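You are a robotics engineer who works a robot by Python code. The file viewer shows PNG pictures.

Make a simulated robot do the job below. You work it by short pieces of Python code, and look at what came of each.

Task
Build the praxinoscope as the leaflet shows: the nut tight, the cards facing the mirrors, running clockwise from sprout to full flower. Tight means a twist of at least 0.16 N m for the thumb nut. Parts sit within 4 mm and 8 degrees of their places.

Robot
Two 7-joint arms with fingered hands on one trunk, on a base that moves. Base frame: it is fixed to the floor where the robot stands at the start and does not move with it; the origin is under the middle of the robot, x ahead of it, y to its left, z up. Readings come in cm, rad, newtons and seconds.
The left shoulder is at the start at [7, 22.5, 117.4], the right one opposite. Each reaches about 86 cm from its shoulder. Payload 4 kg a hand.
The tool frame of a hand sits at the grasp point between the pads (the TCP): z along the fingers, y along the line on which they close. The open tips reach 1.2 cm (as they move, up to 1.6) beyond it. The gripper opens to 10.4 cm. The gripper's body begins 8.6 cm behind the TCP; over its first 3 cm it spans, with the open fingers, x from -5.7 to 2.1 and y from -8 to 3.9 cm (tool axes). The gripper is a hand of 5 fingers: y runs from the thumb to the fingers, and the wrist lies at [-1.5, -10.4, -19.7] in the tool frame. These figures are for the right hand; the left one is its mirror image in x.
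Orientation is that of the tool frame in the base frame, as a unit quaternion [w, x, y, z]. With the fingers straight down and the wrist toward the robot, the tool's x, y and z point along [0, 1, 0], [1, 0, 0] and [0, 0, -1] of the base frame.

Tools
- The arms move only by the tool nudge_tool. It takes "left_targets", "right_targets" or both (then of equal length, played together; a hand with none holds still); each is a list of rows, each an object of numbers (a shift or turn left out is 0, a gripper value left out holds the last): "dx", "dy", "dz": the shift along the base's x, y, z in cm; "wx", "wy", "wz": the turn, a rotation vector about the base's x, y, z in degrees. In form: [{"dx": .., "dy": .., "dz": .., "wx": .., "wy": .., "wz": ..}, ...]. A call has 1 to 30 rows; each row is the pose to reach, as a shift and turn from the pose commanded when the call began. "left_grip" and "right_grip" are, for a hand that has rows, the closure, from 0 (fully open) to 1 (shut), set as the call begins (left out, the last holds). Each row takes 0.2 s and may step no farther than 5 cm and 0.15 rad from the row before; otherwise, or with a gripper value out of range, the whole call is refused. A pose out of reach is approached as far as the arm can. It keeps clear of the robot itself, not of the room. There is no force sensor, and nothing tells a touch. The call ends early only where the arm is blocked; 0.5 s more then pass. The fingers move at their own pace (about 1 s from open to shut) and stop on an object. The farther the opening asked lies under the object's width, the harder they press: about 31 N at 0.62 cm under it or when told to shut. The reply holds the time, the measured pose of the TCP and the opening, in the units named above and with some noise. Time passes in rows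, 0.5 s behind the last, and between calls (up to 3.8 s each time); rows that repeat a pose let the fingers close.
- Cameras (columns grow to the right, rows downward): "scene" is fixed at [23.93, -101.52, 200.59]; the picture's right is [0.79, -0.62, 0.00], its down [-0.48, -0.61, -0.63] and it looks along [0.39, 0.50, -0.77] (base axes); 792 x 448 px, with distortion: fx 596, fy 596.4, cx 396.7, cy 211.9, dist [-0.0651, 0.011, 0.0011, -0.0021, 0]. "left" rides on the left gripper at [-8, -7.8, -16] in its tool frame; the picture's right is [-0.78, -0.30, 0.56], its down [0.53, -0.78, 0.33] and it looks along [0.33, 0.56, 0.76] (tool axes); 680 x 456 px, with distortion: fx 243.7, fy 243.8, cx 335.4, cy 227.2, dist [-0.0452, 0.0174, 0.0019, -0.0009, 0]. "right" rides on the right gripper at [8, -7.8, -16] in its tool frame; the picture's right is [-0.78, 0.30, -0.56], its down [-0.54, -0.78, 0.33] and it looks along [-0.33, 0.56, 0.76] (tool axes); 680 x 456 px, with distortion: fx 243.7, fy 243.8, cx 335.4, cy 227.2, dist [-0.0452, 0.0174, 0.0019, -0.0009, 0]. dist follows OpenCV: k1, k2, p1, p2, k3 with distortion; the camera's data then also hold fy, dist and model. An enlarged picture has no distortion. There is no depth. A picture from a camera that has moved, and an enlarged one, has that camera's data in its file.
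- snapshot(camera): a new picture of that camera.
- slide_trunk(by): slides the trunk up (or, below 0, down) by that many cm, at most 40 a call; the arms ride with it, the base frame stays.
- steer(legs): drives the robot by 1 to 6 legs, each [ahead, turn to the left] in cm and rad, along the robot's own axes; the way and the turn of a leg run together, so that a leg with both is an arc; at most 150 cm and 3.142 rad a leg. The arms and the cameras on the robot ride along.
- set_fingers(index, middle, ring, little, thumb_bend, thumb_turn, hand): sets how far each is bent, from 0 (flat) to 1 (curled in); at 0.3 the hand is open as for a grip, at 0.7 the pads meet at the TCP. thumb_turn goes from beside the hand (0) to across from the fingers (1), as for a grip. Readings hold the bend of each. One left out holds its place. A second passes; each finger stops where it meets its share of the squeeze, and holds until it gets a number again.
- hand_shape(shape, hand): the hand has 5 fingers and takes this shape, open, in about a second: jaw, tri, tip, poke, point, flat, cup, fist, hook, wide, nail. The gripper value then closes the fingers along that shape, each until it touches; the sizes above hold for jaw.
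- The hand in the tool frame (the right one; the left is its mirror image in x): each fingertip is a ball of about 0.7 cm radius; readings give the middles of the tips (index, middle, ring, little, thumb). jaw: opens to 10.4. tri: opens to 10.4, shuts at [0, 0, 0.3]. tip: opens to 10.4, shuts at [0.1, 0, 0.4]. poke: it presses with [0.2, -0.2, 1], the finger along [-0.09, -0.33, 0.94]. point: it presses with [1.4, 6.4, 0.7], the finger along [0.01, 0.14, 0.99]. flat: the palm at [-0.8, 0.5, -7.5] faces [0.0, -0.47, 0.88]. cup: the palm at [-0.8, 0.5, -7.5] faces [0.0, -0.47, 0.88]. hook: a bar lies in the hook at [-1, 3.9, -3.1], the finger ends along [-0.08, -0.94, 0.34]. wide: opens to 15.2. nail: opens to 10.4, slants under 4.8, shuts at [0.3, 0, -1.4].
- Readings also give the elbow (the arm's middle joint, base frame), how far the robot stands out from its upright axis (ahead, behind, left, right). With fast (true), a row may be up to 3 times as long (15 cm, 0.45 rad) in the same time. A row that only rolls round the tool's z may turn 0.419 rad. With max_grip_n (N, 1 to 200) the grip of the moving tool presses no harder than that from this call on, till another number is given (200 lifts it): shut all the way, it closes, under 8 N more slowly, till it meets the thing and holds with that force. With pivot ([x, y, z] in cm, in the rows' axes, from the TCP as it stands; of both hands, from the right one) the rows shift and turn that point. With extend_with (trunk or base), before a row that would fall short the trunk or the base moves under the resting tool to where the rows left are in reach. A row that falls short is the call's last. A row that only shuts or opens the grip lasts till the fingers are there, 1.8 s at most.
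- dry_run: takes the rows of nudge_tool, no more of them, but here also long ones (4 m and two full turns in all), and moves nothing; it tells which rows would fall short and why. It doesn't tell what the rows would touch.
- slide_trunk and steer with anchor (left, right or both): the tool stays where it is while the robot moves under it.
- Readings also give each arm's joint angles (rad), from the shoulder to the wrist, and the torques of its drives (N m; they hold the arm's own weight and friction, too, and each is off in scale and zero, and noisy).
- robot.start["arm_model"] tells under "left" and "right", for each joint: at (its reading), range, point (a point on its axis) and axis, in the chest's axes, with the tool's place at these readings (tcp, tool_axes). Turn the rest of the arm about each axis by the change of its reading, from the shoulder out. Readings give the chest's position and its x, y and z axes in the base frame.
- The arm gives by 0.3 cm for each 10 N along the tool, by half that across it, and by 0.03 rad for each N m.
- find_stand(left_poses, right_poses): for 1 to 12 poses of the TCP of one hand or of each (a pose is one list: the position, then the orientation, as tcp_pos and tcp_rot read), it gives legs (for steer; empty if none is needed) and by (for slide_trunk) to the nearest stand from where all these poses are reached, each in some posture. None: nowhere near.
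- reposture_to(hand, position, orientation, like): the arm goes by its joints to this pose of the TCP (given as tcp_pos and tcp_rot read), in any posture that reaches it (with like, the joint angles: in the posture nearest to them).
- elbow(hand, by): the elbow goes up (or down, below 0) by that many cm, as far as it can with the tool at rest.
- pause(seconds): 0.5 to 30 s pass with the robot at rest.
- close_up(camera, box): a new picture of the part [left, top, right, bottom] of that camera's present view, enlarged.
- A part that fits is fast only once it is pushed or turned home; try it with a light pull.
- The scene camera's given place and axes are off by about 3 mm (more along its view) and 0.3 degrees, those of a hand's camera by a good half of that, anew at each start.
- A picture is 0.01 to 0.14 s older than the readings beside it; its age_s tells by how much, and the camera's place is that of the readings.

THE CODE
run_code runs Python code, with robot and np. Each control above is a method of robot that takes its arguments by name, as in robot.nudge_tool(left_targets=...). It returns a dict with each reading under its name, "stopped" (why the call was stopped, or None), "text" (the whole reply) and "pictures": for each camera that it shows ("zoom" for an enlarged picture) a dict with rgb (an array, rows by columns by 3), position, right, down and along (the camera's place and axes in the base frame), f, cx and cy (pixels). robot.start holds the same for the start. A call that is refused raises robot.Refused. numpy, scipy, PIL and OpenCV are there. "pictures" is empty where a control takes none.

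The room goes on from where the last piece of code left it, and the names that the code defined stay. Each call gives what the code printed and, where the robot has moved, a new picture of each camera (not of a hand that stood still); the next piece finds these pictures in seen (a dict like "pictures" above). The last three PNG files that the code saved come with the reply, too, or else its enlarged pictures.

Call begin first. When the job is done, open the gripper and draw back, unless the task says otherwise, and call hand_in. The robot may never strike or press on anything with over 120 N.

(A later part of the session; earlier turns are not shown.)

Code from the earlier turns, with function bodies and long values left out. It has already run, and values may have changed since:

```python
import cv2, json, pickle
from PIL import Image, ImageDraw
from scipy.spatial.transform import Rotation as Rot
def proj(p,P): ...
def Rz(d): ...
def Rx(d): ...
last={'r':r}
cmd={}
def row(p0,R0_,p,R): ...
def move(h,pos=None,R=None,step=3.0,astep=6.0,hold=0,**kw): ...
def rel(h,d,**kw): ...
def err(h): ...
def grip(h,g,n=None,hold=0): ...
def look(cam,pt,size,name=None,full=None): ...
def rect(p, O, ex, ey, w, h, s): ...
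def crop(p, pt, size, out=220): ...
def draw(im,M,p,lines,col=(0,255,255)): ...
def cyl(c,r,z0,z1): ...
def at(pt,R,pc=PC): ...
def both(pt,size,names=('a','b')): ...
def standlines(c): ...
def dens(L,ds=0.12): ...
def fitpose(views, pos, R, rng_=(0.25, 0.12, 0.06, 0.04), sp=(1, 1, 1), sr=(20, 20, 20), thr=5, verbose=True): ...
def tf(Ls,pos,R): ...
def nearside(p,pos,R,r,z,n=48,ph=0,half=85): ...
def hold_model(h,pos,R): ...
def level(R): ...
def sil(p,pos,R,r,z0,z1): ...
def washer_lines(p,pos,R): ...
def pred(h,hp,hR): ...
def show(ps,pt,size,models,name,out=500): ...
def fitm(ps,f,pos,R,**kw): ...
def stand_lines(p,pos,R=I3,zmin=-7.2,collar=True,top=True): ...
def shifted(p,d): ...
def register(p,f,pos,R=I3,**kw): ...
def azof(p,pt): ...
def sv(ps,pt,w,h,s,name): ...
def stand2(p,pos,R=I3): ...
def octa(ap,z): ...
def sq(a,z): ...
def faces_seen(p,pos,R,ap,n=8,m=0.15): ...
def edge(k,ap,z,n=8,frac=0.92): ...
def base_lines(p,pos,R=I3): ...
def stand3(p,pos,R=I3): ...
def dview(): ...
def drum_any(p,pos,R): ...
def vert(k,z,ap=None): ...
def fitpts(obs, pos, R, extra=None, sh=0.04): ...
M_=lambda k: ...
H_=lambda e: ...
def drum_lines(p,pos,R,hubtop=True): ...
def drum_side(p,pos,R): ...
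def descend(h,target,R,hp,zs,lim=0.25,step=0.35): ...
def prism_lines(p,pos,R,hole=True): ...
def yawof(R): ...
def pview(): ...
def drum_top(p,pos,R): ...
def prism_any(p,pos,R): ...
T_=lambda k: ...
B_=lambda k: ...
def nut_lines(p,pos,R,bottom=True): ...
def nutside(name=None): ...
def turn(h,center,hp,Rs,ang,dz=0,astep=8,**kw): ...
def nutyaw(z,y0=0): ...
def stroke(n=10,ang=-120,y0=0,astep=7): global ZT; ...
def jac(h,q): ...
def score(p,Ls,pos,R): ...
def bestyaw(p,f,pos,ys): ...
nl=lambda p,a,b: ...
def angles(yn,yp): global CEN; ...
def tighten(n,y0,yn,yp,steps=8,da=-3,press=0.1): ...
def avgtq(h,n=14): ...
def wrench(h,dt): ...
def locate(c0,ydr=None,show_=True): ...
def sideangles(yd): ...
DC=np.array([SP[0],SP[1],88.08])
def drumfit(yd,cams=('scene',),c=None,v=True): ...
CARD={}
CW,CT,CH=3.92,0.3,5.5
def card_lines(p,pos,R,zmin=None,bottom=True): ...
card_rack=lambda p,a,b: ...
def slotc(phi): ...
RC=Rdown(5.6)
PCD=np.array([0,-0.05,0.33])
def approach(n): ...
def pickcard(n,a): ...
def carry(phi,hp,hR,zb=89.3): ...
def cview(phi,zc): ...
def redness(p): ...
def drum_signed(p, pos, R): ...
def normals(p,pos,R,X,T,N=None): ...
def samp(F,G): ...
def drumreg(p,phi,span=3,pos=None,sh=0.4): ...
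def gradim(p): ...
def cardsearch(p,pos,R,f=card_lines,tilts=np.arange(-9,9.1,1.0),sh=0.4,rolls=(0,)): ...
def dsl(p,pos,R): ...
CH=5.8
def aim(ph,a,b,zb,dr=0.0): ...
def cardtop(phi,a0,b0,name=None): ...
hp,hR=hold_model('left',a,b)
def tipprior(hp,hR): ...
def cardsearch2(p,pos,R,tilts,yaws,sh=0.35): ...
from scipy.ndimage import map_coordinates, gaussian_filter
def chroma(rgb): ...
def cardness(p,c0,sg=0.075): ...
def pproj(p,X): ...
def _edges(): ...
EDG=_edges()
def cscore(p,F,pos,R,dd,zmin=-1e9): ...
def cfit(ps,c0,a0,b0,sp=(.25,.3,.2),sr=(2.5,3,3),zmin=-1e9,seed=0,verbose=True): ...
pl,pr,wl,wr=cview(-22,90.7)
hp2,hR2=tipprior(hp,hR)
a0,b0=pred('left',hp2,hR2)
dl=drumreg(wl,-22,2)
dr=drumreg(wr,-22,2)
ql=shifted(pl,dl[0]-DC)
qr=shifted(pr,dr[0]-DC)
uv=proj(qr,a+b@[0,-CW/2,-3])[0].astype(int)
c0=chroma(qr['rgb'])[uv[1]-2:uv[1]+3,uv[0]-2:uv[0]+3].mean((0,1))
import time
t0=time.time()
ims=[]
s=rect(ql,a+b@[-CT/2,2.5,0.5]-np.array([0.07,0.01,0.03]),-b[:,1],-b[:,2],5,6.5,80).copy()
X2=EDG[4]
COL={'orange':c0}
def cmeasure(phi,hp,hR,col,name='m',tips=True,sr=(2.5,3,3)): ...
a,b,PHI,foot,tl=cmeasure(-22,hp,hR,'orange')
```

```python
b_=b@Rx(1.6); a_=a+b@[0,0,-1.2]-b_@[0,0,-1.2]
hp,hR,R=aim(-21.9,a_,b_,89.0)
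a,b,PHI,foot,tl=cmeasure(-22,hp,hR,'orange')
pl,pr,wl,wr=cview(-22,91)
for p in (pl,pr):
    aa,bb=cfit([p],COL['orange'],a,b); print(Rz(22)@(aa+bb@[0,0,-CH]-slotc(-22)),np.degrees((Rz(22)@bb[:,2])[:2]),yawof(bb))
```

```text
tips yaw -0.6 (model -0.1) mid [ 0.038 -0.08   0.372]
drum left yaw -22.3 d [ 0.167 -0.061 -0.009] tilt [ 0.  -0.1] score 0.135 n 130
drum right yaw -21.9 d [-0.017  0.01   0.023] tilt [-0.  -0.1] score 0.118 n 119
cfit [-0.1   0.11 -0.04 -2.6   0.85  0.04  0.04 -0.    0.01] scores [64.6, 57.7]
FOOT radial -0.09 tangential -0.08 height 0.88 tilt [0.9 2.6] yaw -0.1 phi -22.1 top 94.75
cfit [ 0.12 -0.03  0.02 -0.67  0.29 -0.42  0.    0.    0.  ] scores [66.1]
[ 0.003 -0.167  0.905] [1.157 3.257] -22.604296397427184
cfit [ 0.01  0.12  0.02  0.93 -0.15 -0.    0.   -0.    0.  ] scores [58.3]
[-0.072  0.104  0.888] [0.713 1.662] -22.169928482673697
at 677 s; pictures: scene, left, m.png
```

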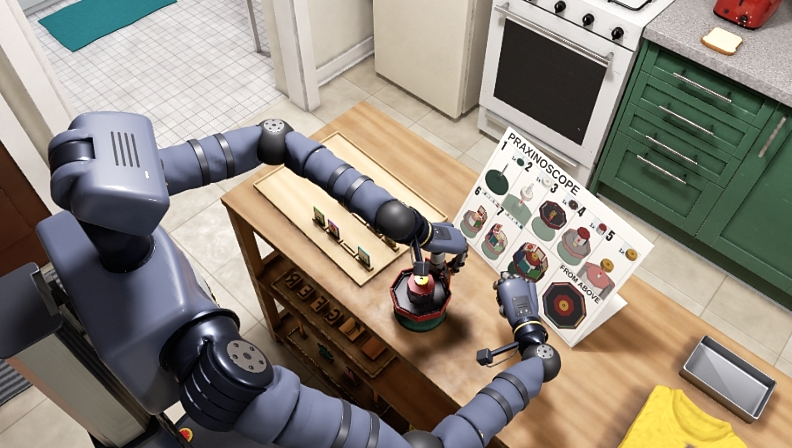

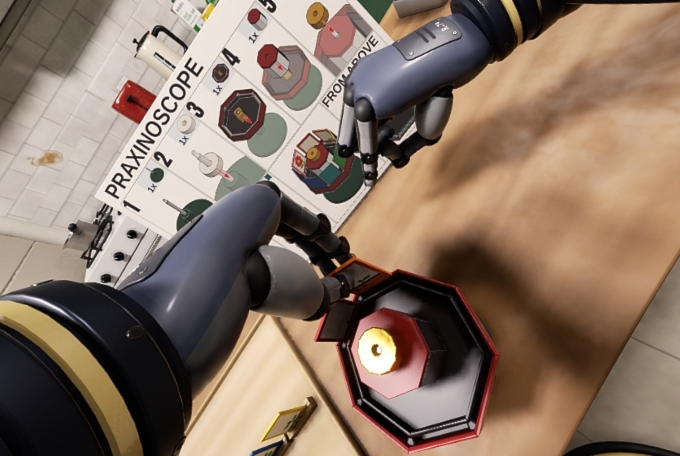

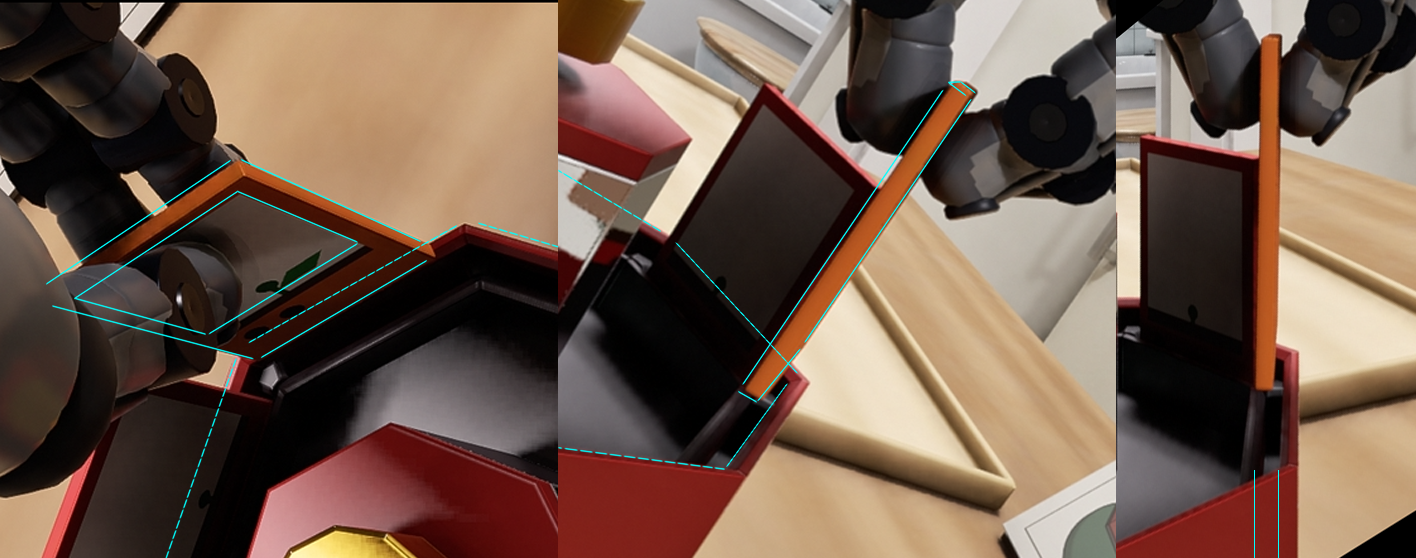

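```python
hp,hR,R=aim(-22.0,a,b,88.35)
a,b,PHI,foot,tl=cmeasure(-22,hp,hR,'orange')
```

```text
tips yaw -0.6 (model 0.0) mid [ 0.038 -0.08   0.372]
drum left yaw -22.0 d [ 0.16   0.01  -0.045] tilt [-0.  -0.1] score 0.141 n 120
drum right yaw -21.9 d [0.007 0.008 0.036] tilt [-0.1 -0.1] score 0.115 n 128
cfit [-0.13  0.05  0.08 -0.75  0.26 -0.21  0.04 -0.02 -0.01] scores [66.1, 54.7]
FOOT radial -0.05 tangential -0.01 height 0.35 tilt [0.3 0.7] yaw -0.4 phi -21.9 top 94.23
at 678 s; pictures: scene, left, m.png
```

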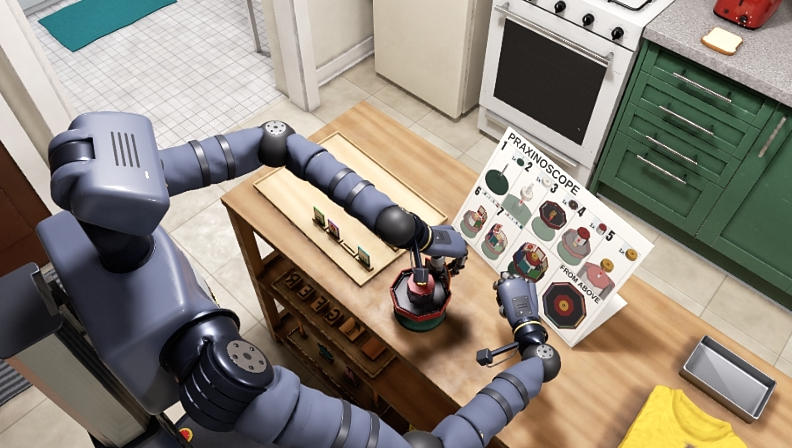

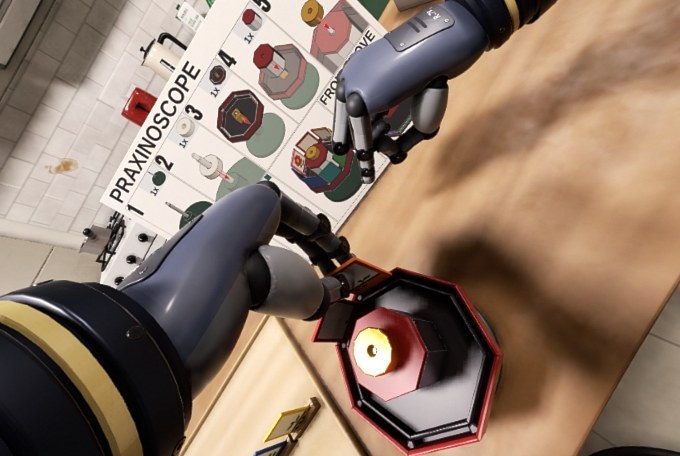

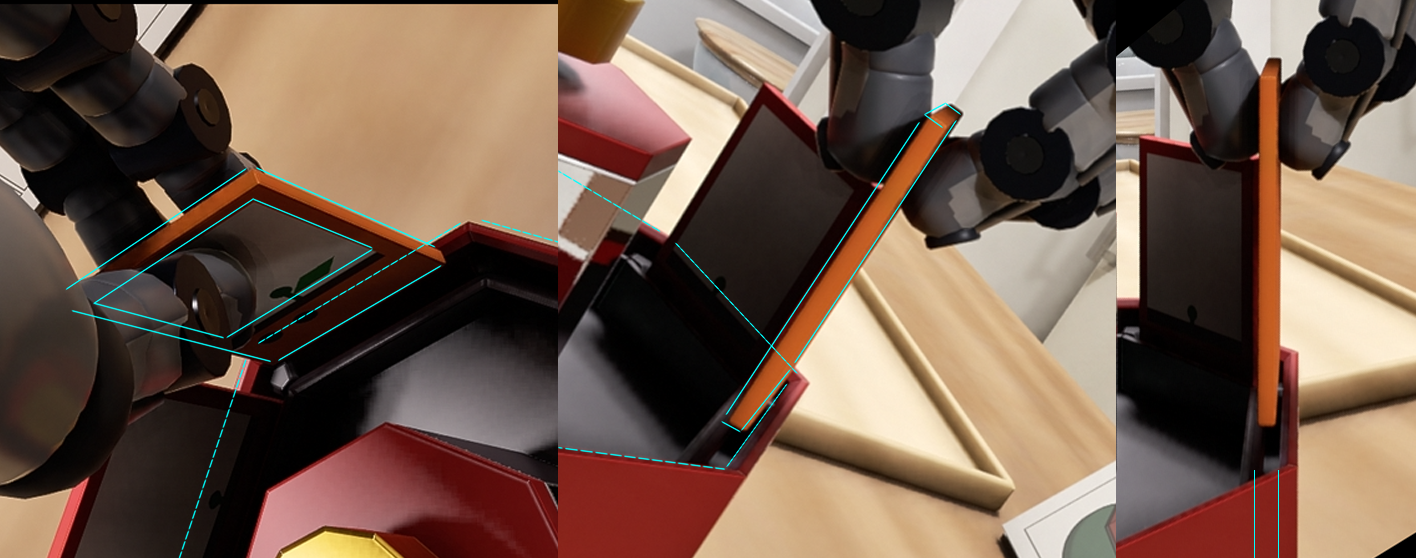

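```python
def down(top,zs,lim=0.25):
    p0,R=cmd['left']; e0=err('left')[0][2]; t0=np.array(last['r']['left_joint torques'])
    for z in zs:
        move('left',p0+[0,0,z-top],R,step=0.35,hold=1); e=err('left'); t=np.array(last['r']['left_joint torques'])
        print('z %.2f'%z,'err',e[0],'dtq',np.round(t-t0,1))
        if z>92.2 and (e[0][2]-e0>lim or t[4]-t0[4]>0.3): print('held up'); return False
    return True
ok=down(a[2],[93.7,93.3,93.0,92.7,92.35])
hp,hR=hold_model('left',a+[0,0,92.35-a[2]],b) if ok else (hp,hR)
a,b,PHI,foot,tl=cmeasure(-22,hp,hR,'orange')
```

```text
z 93.70 err [-0.158 -0.019  0.233] dtq [-0.2 -0.4  0.  -0.1 -0.1  0.1  0. ]
z 93.30 err [-0.158 -0.199  0.153] dtq [ 0.1 -0.7 -0.1  0.2 -0.1  0.2  0.1]
z 93.00 err [ 0.002 -0.029  0.223] dtq [-0.3 -0.4 -0.4  0.2 -0.1  0.1  0. ]
z 92.70 err [-0.148  0.091  0.273] dtq [ 0.8  0.3  0.1  0.2 -0.1  0.1  0.1]
z 92.35 err [-0.098 -0.099  0.163] dtq [ 0.5 -0.6 -0.4 -0.3 -0.   0.1  0. ]
tips yaw -2.8 (model 0.3) mid [-0.032 -0.093  0.315]
drum left yaw -21.4 d [ 0.071  0.109 -0.074] tilt [-0.  -0.1] score 0.115 n 107
drum right yaw -21.3 d [ 0.002 -0.01   0.057] tilt [-0.  -0.1] score 0.119 n 124
cfit [-0.07 -0.08  0.02  1.24  0.16 -0.97  0.06 -0.02  0.01] scores [47.9, 45.7]
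FOOT radial -0.00 tangential -0.07 height -1.51 tilt [ 0.3 -0.4] yaw 0.3 phi -21.3 top 92.37
at 681 s; pictures: scene, left, m.png
```

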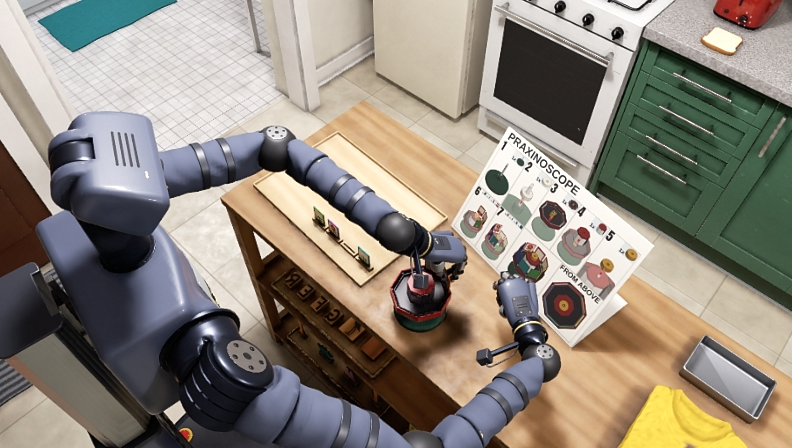

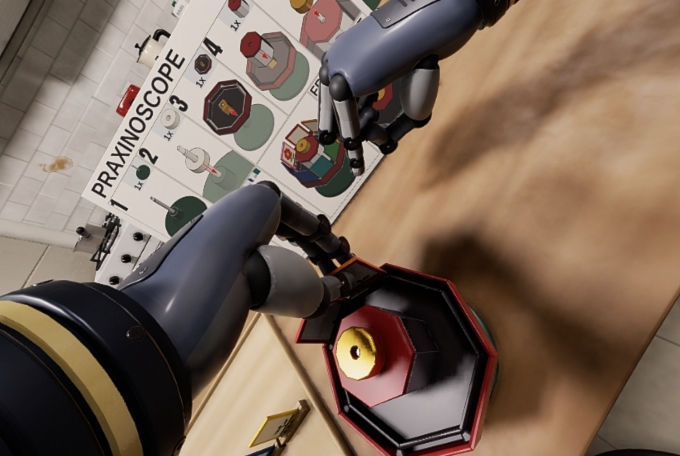

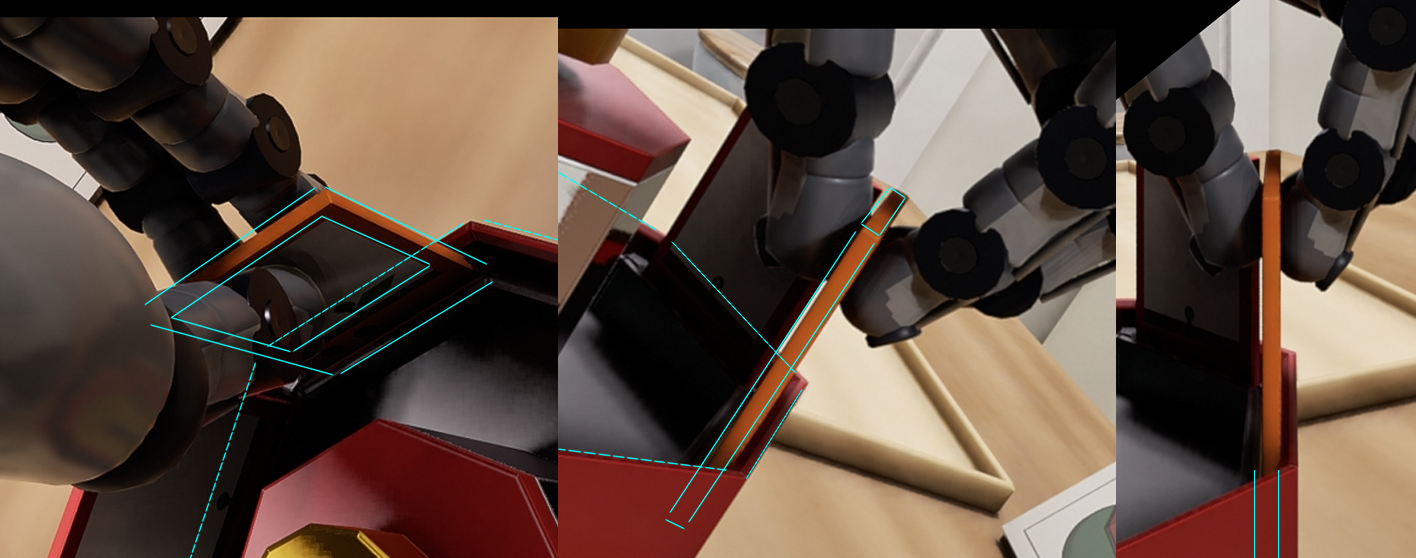

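```python
def seat(top,phi):
    p0,R=cmd['left']; down(top,[92.0,91.75,91.5]); move('left',p0+[0,0,92.0-top],R,step=0.35,hold=1)
    return cardtop(phi,None,None)
def advance(phi,ang=None):
    cen=np.array([DC[0],DC[1],cmd['left'][0][2]]); hc=cmd['left'][1].T@(cen-cmd['left'][0]); Rs=cmd['left'][1]
    ang=(23.0-phi) if ang is None else ang
    ps=[(at(cen,Rz(k*ang/6)@Rs,hc),Rz(k*ang/6)@Rs) for k in range(1,7)]; p0,Ra=cmd['left']
    t=robot.dry_run(left_targets=[row(p0,Ra,p,R_) for p,R_ in ps])['text']
    if not t.startswith('every row'): print(t); raise RuntimeError('reach')
    turn('left',cen,hc,Rs,ang,astep=3.5); move('left',hold=1); print(err('left'))
    grip('left',0.88,8,hold=2); print('w',last['r']['left_grip_width'])
    rel('left',[0,0,3],step=0.6); rel('left',[0,0,5],step=1.5)
    w=look('right',DC+2.5*Rz(-22)@[1,0,0]+[0,0,2],16); d=drumreg(w,-22,6); return w,d
s=seat(a[2],PHI)
Image.fromarray(s).save('m.png')
w,d=advance(PHI); Image.fromarray(w['rgb']).save('r.png')
```

```text
z 92.00 err [-0.038  0.001  0.371] dtq [-0.3  0.1  0.3  0.8 -0.  -0.1  0. ]
z 91.75 err [-0.008  0.001  0.411] dtq [-1.4  0.1 -1.   0.3  0.2 -0.1  0. ]
z 91.50 err [-0.048 -0.049  0.561] dtq [-2.5 -0.3 -1.5 -0.1  0.5 -0.2  0. ]
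drum right yaw -22.7 d [ 0.059 -0.021 -0.007] tilt [ 0.3 -0.2] score 0.104 n 131
(array([ 0.067, -0.087,  0.281]), array([-0.706, -0.218, -0.362]))
w 1.12
drum right yaw -23.1 d [-0.025 -0.052  0.015] tilt [ 0. -0.] score 0.119 n 104
at 691 s; pictures: scene, left, m.png, r.png
```

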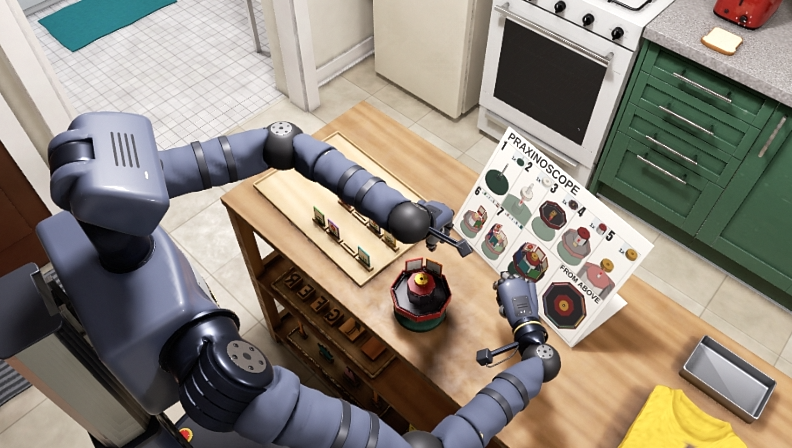

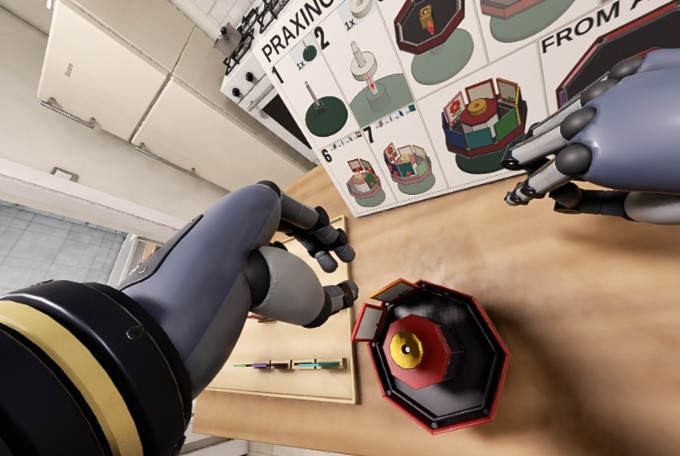

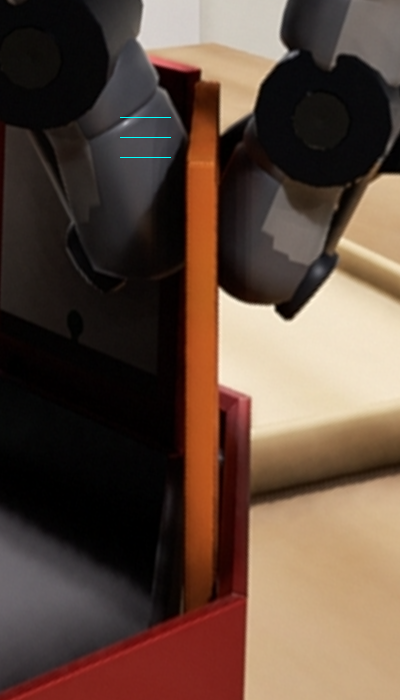

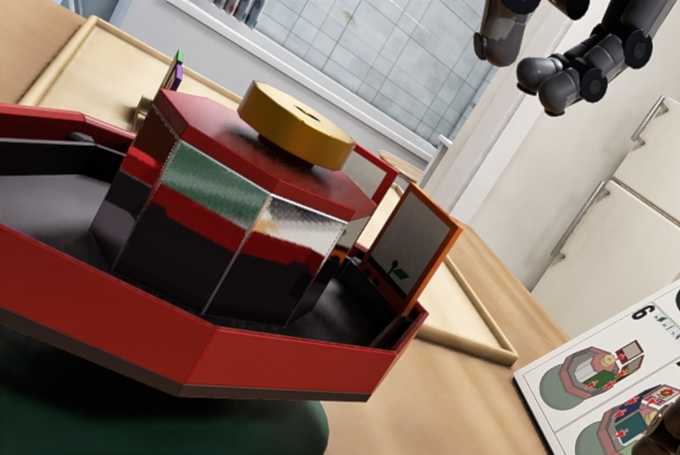

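```python
def fetch(n):
    c=CARD[n]
    move('left',at([c[0],c[1],99],RC,PCD),RC,step=2.5,astep=4)
    a,b,pl0=approach(n)
    if np.linalg.norm(a-c)>0.3: Image.fromarray(pl0['rgb']).save('l.png'); raise RuntimeError('card not where expected')
    pts=np.array([a+b@[0,y,0] for y in np.linspace(-1.7,0,8)]+[a+b@[0,-CW/2,z] for z in np.linspace(-0.3,-3,8)]); uv=np.round(proj(pl0,pts)).astype(int)
    COL[n]=np.median(chroma(pl0['rgb'])[uv[:,1],uv[:,0]],0); print('colour',COL[n])
    c=np.array([a[0],a[1],86.3])
    move('left',at(c+[0,0.03,-1.15],RC,PCD),RC,step=1.0,hold=1)
    grip('left',1.0,8,hold=3); r=last['r']; print('w',r['left_grip_width'],[r['left_fingertips'][i] for i in (0,1,4)])
    hp,hR=hold_model('left',c,Rz(5.6))
    rel('left',[0,0,2.0],step=0.4,hold=1); r=last['r']; print('w',r['left_grip_width'],[r['left_fingertips'][i] for i in (0,1,4)])
    hp,hR=tipprior(hp,hR); a0,b0=pred('left',hp,hR); pl=look('left',a0-[0,0,2.5],9); a,b=cfit([pl],COL[n],a0,b0,sp=(.15,.15,.08))
    Image.fromarray(np.hstack([pl0['rgb'],draw(*crop(pl,a-[0,0,2.5],9,456),pl,tf(card_lines(pl,a,b),a,b))])).save('l.png')
    return hold_model('left',a,b)
PHI=yawof(d[1])
hp,hR=fetch('yellow'); print(hp,hR)
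```

```text
fit [ 75.708 -32.101  86.299] tilt [-0.008  0.132] yaw 5.8 n [146] med 0.003 in 0.99
colour [0.49  0.394 0.117]
w 0.0 [[-0.83, 0.58, 0.32], [0.92, 0.66, 0.49], [-0.03, -0.67, 0.36]]
w 0.0 [[-0.83, 0.58, 0.32], [0.92, 0.66, 0.49], [-0.03, -0.67, 0.36]]
tips yaw 2.6 (model -0.0) mid [ 0.008 -0.025  0.383]
cfit [-0.25  0.3   0.   -0.96  2.01  3.02  0.    0.   -0.  ] scores [54.2]
Traceback (most recent call last):
  File "code129", line 17, in <module>
    hp,hR=fetch('yellow'); print(hp,hR)
          ~~~~~^^^^^^^^^^
  File "code129", line 14, in fetch
    Image.fromarray(np.hstack([pl0['rgb'],draw(*crop(pl,a-[0,0,2.5],9,456),pl,tf(card_lines(pl,a,b),a,b))])).save('l.png')
                    ~~~~~~~~~^^^^^^^^^^^^^^^^^^^^^^^^^^^^^^^^^^^^^^^^^^^^^^^^^^^^^^^^^^^^^^^^^^^^^^^^^^^^^^
ValueError: all the input array dimensions except for the concatenation axis must match exactly, but along dimension 0, the array at index 0 has size 455 and the array at index 1 has size 456
at 699 s; pictures: scene, left, 1427_zoom.png, 1432_zoom.png
```

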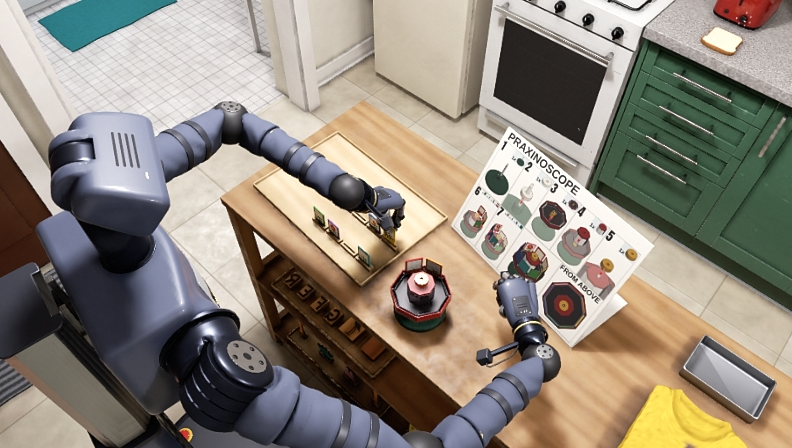

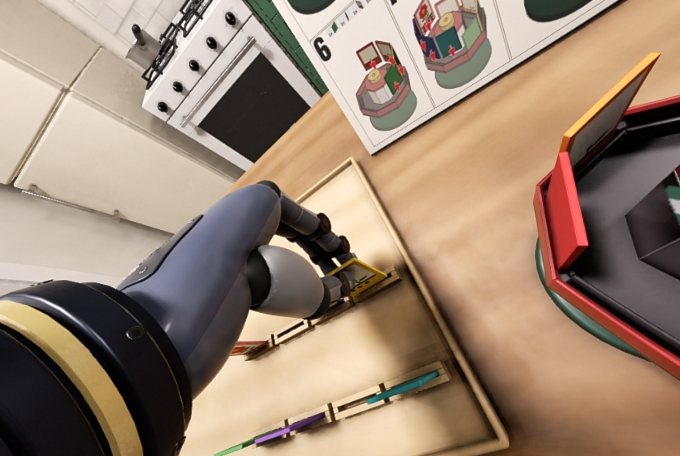

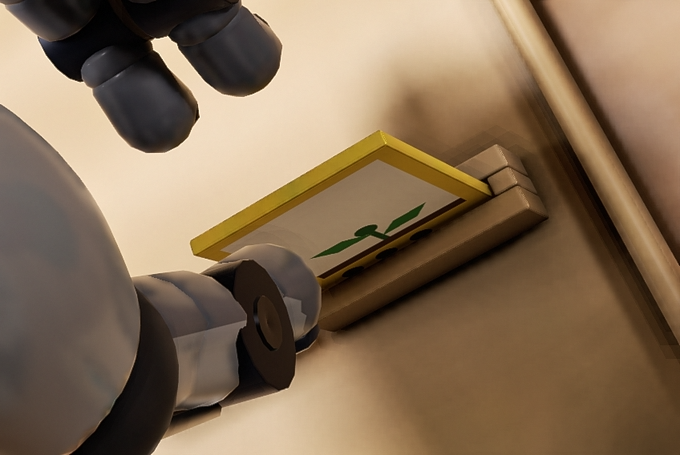

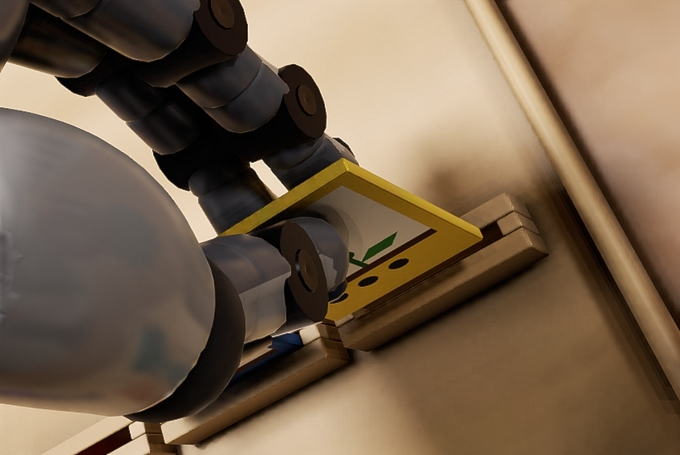

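```python
def inhand(n,hp,hR,pl0=None):
    hp,hR=tipprior(hp,hR); a0,b0=pred('left',hp,hR); pl=look('left',a0-[0,0,2.5],9); a,b=cfit([pl],COL[n],a0,b0,sp=(.15,.15,.08))
    ims=[draw(*crop(pl,a-[0,0,2.5],9,450),pl,tf(card_lines(pl,a,b),a,b))]
    if pl0 is not None: ims.insert(0,pl0['rgb'][:450])
    Image.fromarray(np.hstack(ims)).save('l.png')
    return hold_model('left',a,b)
def fetch(n):
    c=CARD[n]
    move('left',at([c[0],c[1],99],RC,PCD),RC,step=2.5,astep=4)
    a,b,pl0=approach(n)
    if np.linalg.norm(a-c)>0.3: Image.fromarray(pl0['rgb']).save('l.png'); raise RuntimeError('card not where expected')
    pts=np.array([a+b@[0,y,0] for y in np.linspace(-1.7,0,8)]+[a+b@[0,-CW/2,z] for z in np.linspace(-0.3,-3,8)]); uv=np.round(proj(pl0,pts)).astype(int)
    COL[n]=np.median(chroma(pl0['rgb'])[uv[:,1],uv[:,0]],0); print('colour',COL[n])
    c=np.array([(a[0]+c[0])/2,(a[1]+c[1])/2,86.3])
    move('left',at(c+[0,0.03,-1.15],RC,PCD),RC,step=1.0,hold=1)
    grip('left',1.0,8,hold=3); r=last['r']; print('w',r['left_grip_width'],[r['left_fingertips'][i] for i in (0,1,4)])
    hp,hR=hold_model('left',c,Rz(5.6))
    rel('left',[0,0,2.0],step=0.4,hold=1); r=last['r']; print('w',r['left_grip_width'],[r['left_fingertips'][i] for i in (0,1,4)])
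    return inhand(n,hp,hR,pl0)
hp,hR=hold_model('left',np.array([75.65,-32.05,88.3]),Rz(5.6))
hp,hR=inhand('yellow',hp,hR); print(hp,hR)
carry(PHI,hp,hR,zb=89.2)
a,b,PHI,foot,tl=cmeasure(PHI,hp,hR,'yellow')
```

```text
tips yaw 2.6 (model -0.0) mid [ 0.008 -0.025  0.383]
cfit [-0.25  0.25  0.   -0.88  2.01  3.26  0.    0.   -0.  ] scores [53.9]
[ 0.298 -0.179 -0.821] [[-0.003  1.     0.014]
 [ 0.999  0.003  0.035]
 [ 0.035  0.014 -0.999]]
tips yaw 2.6 (model 0.1) mid [ 0.008 -0.025  0.383]
drum left yaw -23.6 d [ 0.115 -0.077  0.139] tilt [0.1 0. ] score 0.125 n 123
drum right yaw -23.3 d [-0.02  -0.064  0.05 ] tilt [ 0.  -0.1] score 0.116 n 109
cfit [-0.11 -0.11  0.05  0.28  0.03  3.92  0.03  0.01  0.03] scores [67.9, 65.2]
FOOT radial 0.13 tangential -0.05 height 1.18 tilt [ 0.1 -0.4] yaw 1.0 phi -23.4 top 95.06
at 706 s; pictures: scene, left, l.png, m.png
```

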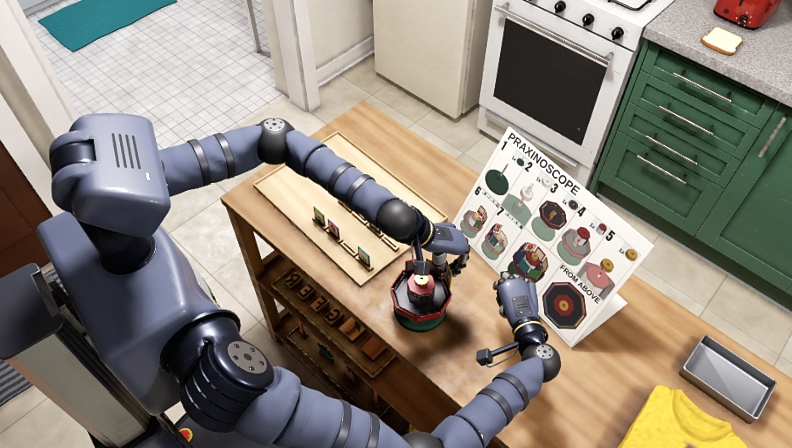

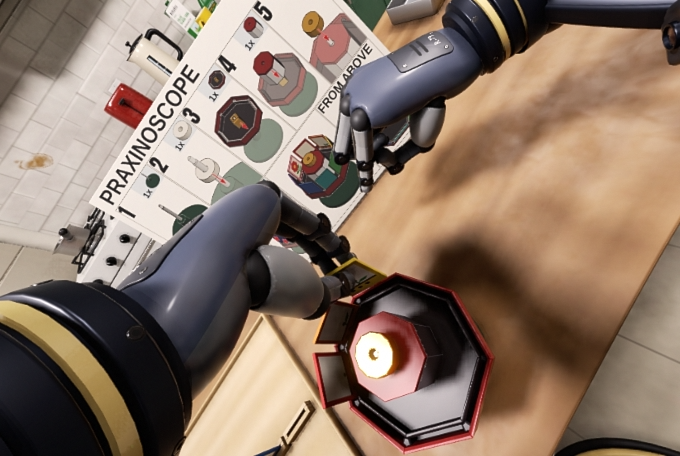

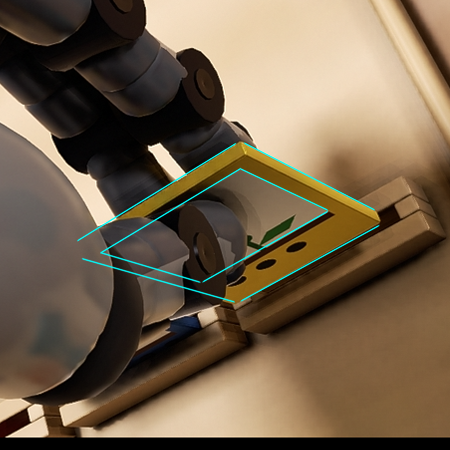

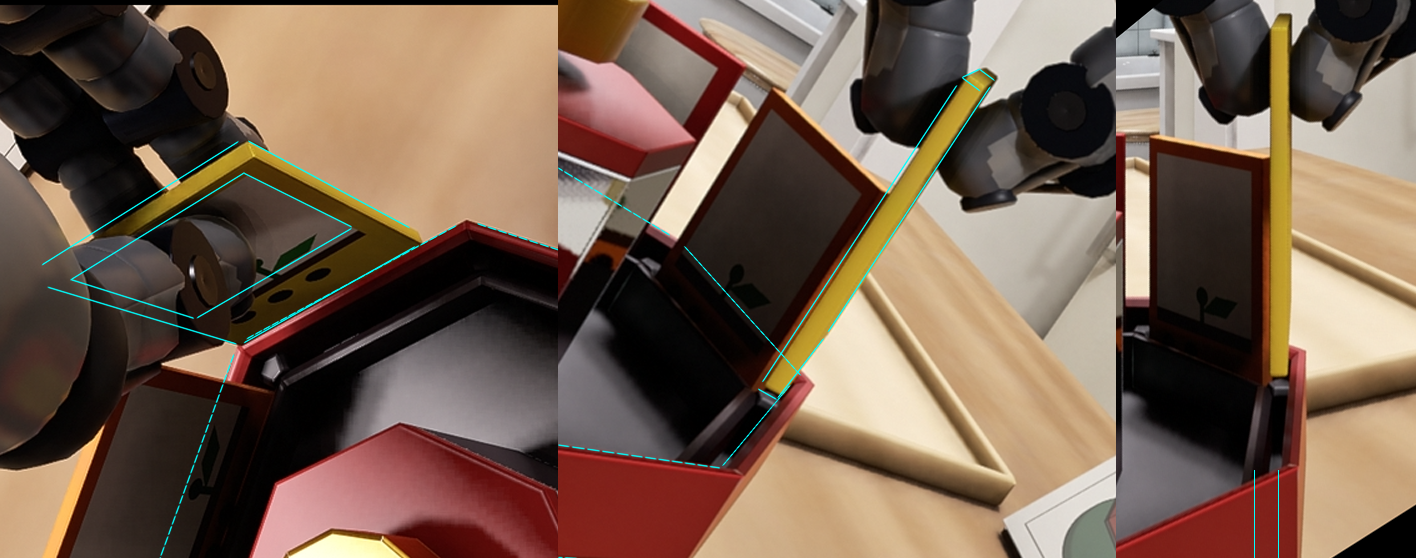

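```python
hp,hR,R=aim(PHI,a,b,88.35,dr=-0.04)
a,b,PHI,foot,tl=cmeasure(PHI,hp,hR,'yellow',tips=False)
```

```text
drum left yaw -23.3 d [ 0.14  -0.021 -0.014] tilt [0.1 0.1] score 0.101 n 125
drum right yaw -23.3 d [-0.009 -0.052  0.04 ] tilt [ 0.  -0.1] score 0.114 n 108
cfit [-0.02 -0.01  0.06 -0.4   0.1  -0.06  0.05 -0.    0.01] scores [67.4, 63.9]
FOOT radial -0.07 tangential -0.05 height 0.33 tilt [0.1 0.4] yaw -0.2 phi -23.3 top 94.21
at 707 s; pictures: scene, left, m.png
```

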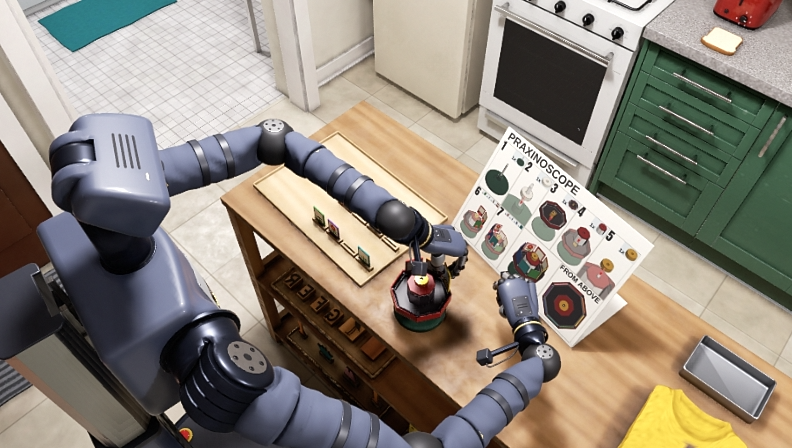

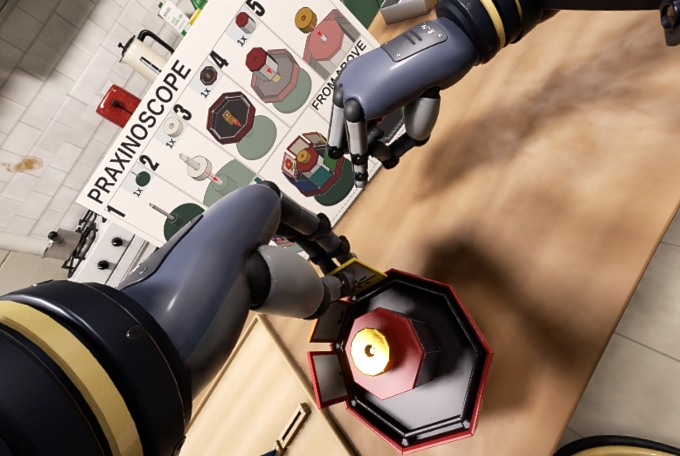

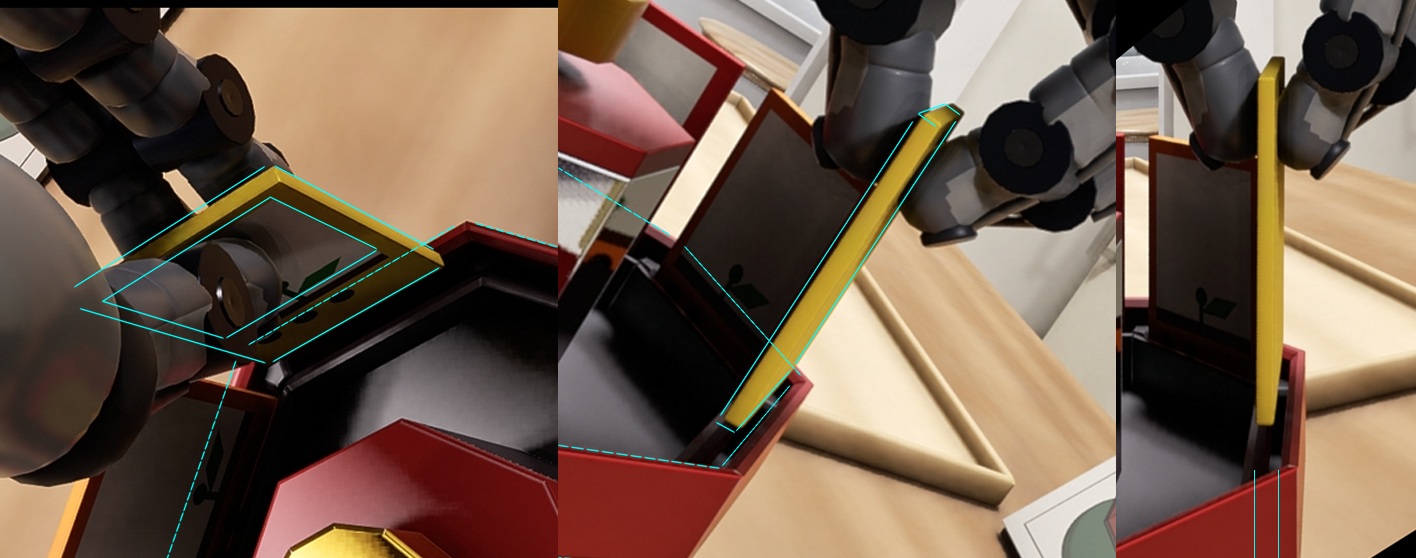

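```python
def insert(n,a,b,phi):
    hp,hR=hold_model('left',a,b)
    ok=down(a[2],[93.7,93.3,93.0,92.7,92.35])
    a,b,ph,foot,tl=cmeasure(phi,hp,hR,n,tips=False)
    ok=ok and abs(a[2]-92.35)<0.2 and abs(tl).max()<2.5 and abs(foot[:2]).max()<0.3
    print('OK' if ok else 'CHECK'); return ok,a,b,ph
ok,a,b,PHI=insert('yellow',a,b,PHI)
if ok:
    s=seat(a[2],PHI); w,d=advance(PHI); PHI=yawof(d[1]); Image.fromarray(np.hstack([s[:450],w['rgb'][:450]])).save('r.png')
```

```text
z 93.70 err [ 0.018 -0.094  0.189] dtq [-0.4 -0.7  0.3 -0.3 -0.  -0.1  0.1]
z 93.30 err [-0.002 -0.134  0.369] dtq [ 0.3 -0.8 -0.2 -0.5  0.  -0.1  0.1]
z 93.00 err [-0.072  0.106  0.169] dtq [-0.6  0.4 -0.1  0.2  0.1 -0.1 -0. ]
z 92.70 err [-0.052 -0.174  0.049] dtq [ 0.  -0.8 -0.2 -0.2 -0.1 -0.   0.2]
z 92.35 err [-0.112 -0.024  0.199] dtq [-0.4 -0.7 -0.3 -0.5 -0.  -0.1  0. ]
drum left yaw -23.8 d [-0.033 -0.007  0.006] tilt [0.1 0.1] score 0.097 n 105
drum right yaw -22.9 d [ 0.021 -0.098  0.074] tilt [ 0.1 -0. ] score 0.110 n 125
cfit [-0.03 -0.1  -0.1   0.07 -0.89  0.84  0.03 -0.    0.01] scores [40.4, 41.1]
FOOT radial -0.03 tangential -0.14 height -1.63 tilt [-0.8  0.3] yaw 0.7 phi -23.4 top 92.25
OK
z 92.00 err [-0.062 -0.054  0.206] dtq [-0.2 -0.3 -0.   0.4  0.1 -0.1  0. ]
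z 91.75 err [-0.002 -0.144  0.426] dtq [-0.8 -0.  -0.5  0.2  0.3 -0.2  0.1]
z 91.50 err [ 0.008 -0.104  0.506] dtq [-2.2  0.7 -1.2 -0.3  0.5 -0.4 -0. ]
drum right yaw -23.4 d [ 0.116  0.045 -0.079] tilt [ 0.1 -0. ] score 0.111 n 118
(array([ 0.025, -0.012,  0.206]), array([-0.709, -0.187, -0.328]))
w 1.04
drum right yaw -21.7 d [ 0.058 -0.043  0.028] tilt [-0.  -0.1] score 0.117 n 113
at 721 s; pictures: scene, left, m.png, r.png
```

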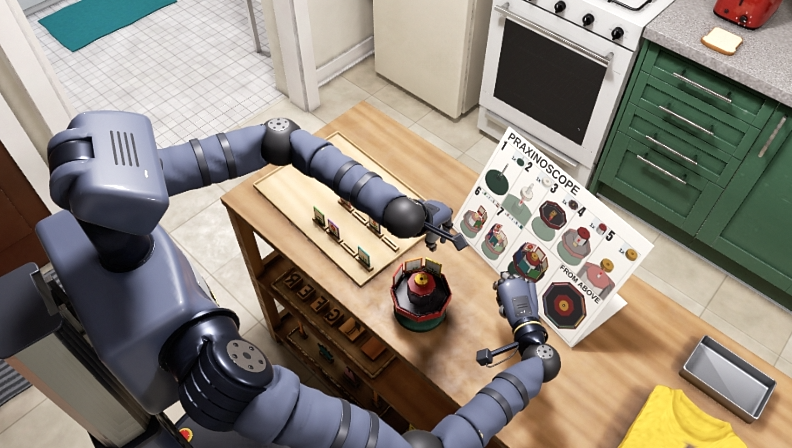

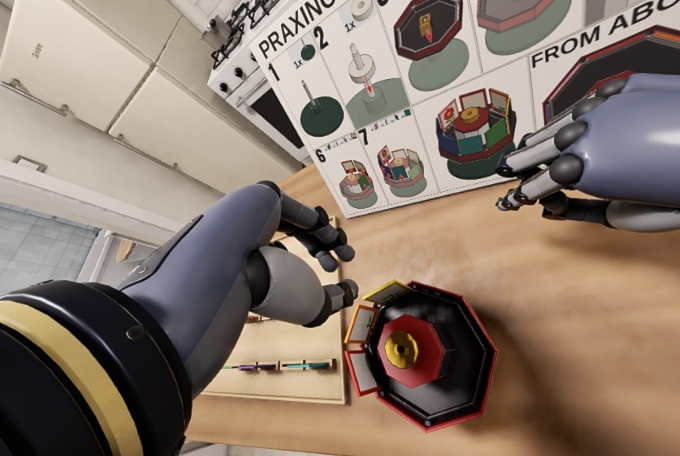

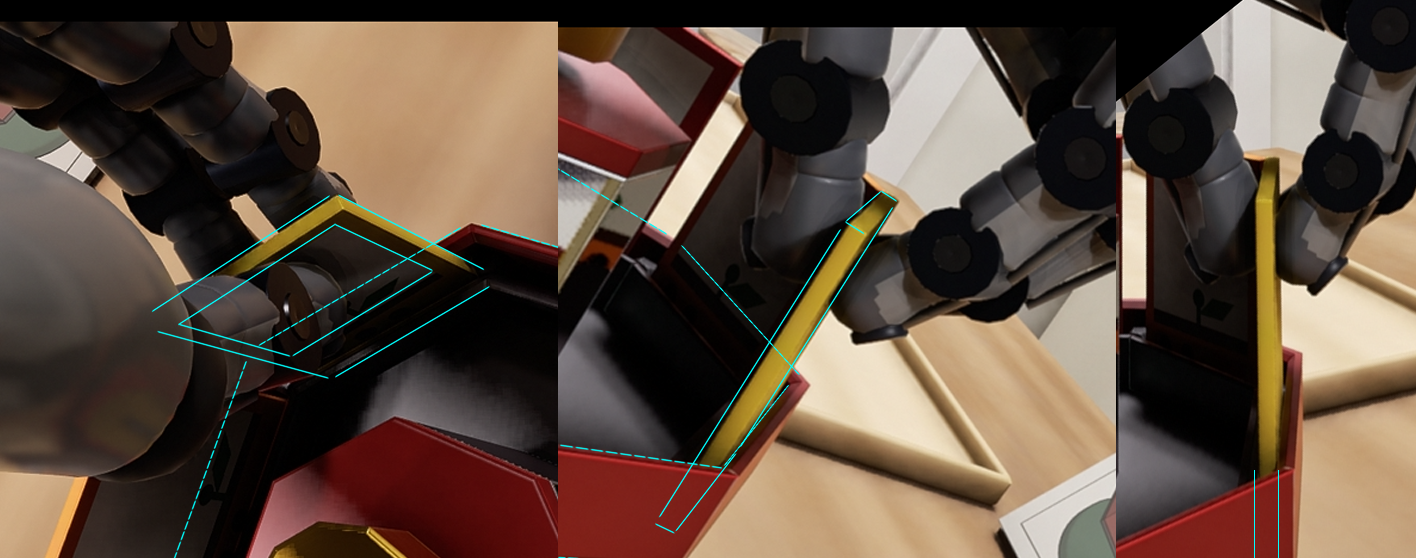

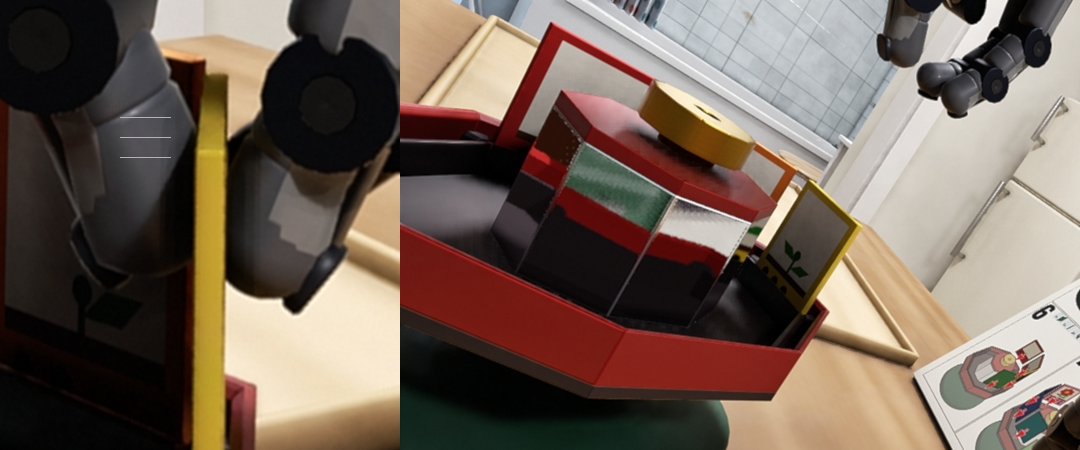

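```python
hp,hR=fetch('green'); print(hp,hR)
```

```text
fit [ 65.411 -16.126  86.294] tilt [-0.014  0.032] yaw 5.8 n [159] med 0.002 in 0.96
colour [0.283 0.478 0.235]
w 0.0 [[-0.98, 0.48, 0.47], [0.81, 0.66, 0.44], [0.04, -0.81, 0.3]]
w 0.0 [[-0.98, 0.48, 0.47], [0.81, 0.66, 0.44], [0.04, -0.81, 0.3]]
tips yaw 5.7 (model -0.0) mid [-0.022 -0.12   0.377]
cfit [-0.01  0.01 -0.05  0.21  1.37  4.58  0.    0.    0.  ] scores [56.5]
[-0.021 -0.058 -0.768] [[-0.034  0.999 -0.005]
 [ 0.999  0.034  0.023]
 [ 0.024 -0.005 -1.   ]]
at 730 s; pictures: scene, left, l.png
```

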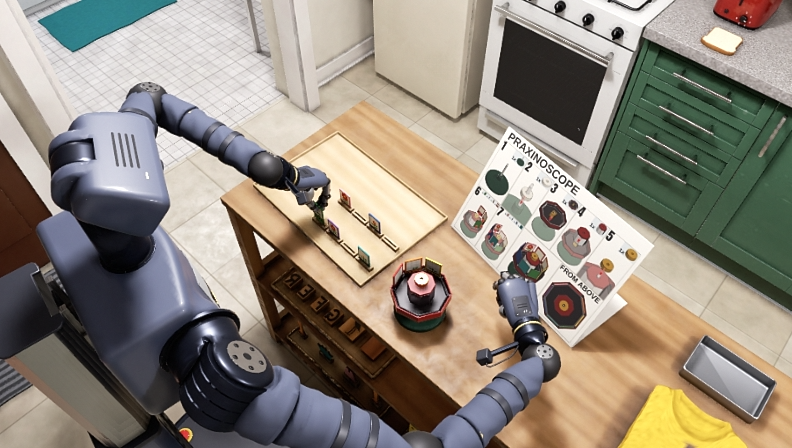

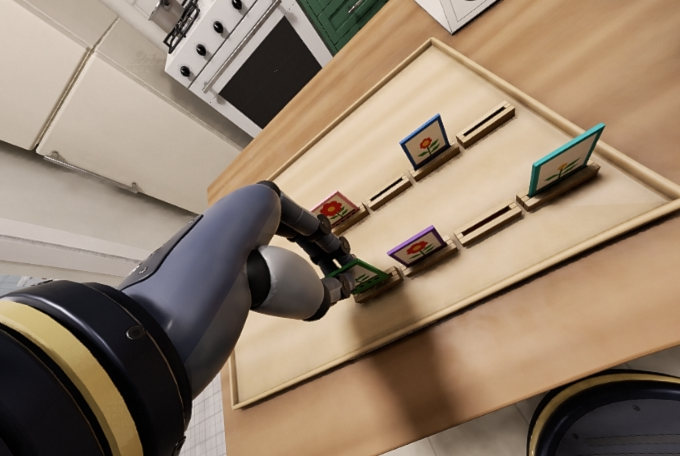

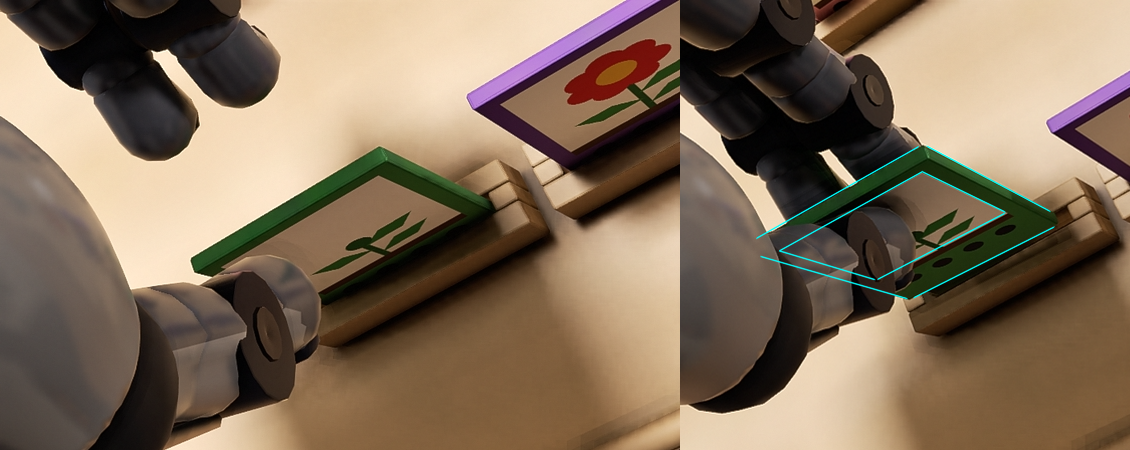

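```python
def bring(n,phi,hp,hR):
    carry(phi,hp,hR,zb=89.2)
    a,b,ph,foot,tl=cmeasure(phi,hp,hR,n,name='m0')
    if abs(tl).max()>6 or abs(foot[:2]).max()>0.6: raise RuntimeError('check')
    hp,hR,R=aim(ph,a,b,88.35,dr=-0.02)
    a,b,ph,foot,tl=cmeasure(ph,hp,hR,n,tips=False)
    return a,b,ph,foot,tl
a,b,PHI,foot,tl=bring('green',PHI,hp,hR)
```

```text
tips yaw 5.7 (model 2.0) mid [-0.022 -0.12   0.377]
drum left yaw -22.1 d [ 0.112 -0.049  0.033] tilt [0.1 0. ] score 0.109 n 99
drum right yaw -21.9 d [ 0.028 -0.08   0.059] tilt [-0.  -0.1] score 0.120 n 119
cfit [-0.15 -0.08 -0.01 -0.68  0.44  4.48  0.03  0.02  0.04] scores [70.8, 66.2]
FOOT radial -0.18 tangential -0.08 height 1.11 tilt [0.4 0.6] yaw 0.2 phi -22.0 top 94.99
drum left yaw -22.1 d [ 0.089 -0.014  0.094] tilt [0.1 0. ] score 0.112 n 96
drum right yaw -21.9 d [ 0.028 -0.094  0.056] tilt [-0.1 -0.1] score 0.117 n 121
cfit [-0.09  0.06 -0.03 -0.82  2.22 -1.27  0.01  0.    0.01] scores [68.1, 65.7]
FOOT radial -0.29 tangential -0.00 height 0.25 tilt [2.2 0.8] yaw -1.3 phi -22.0 top 94.12
at 739 s; pictures: scene, left, m0.png, m.png
```

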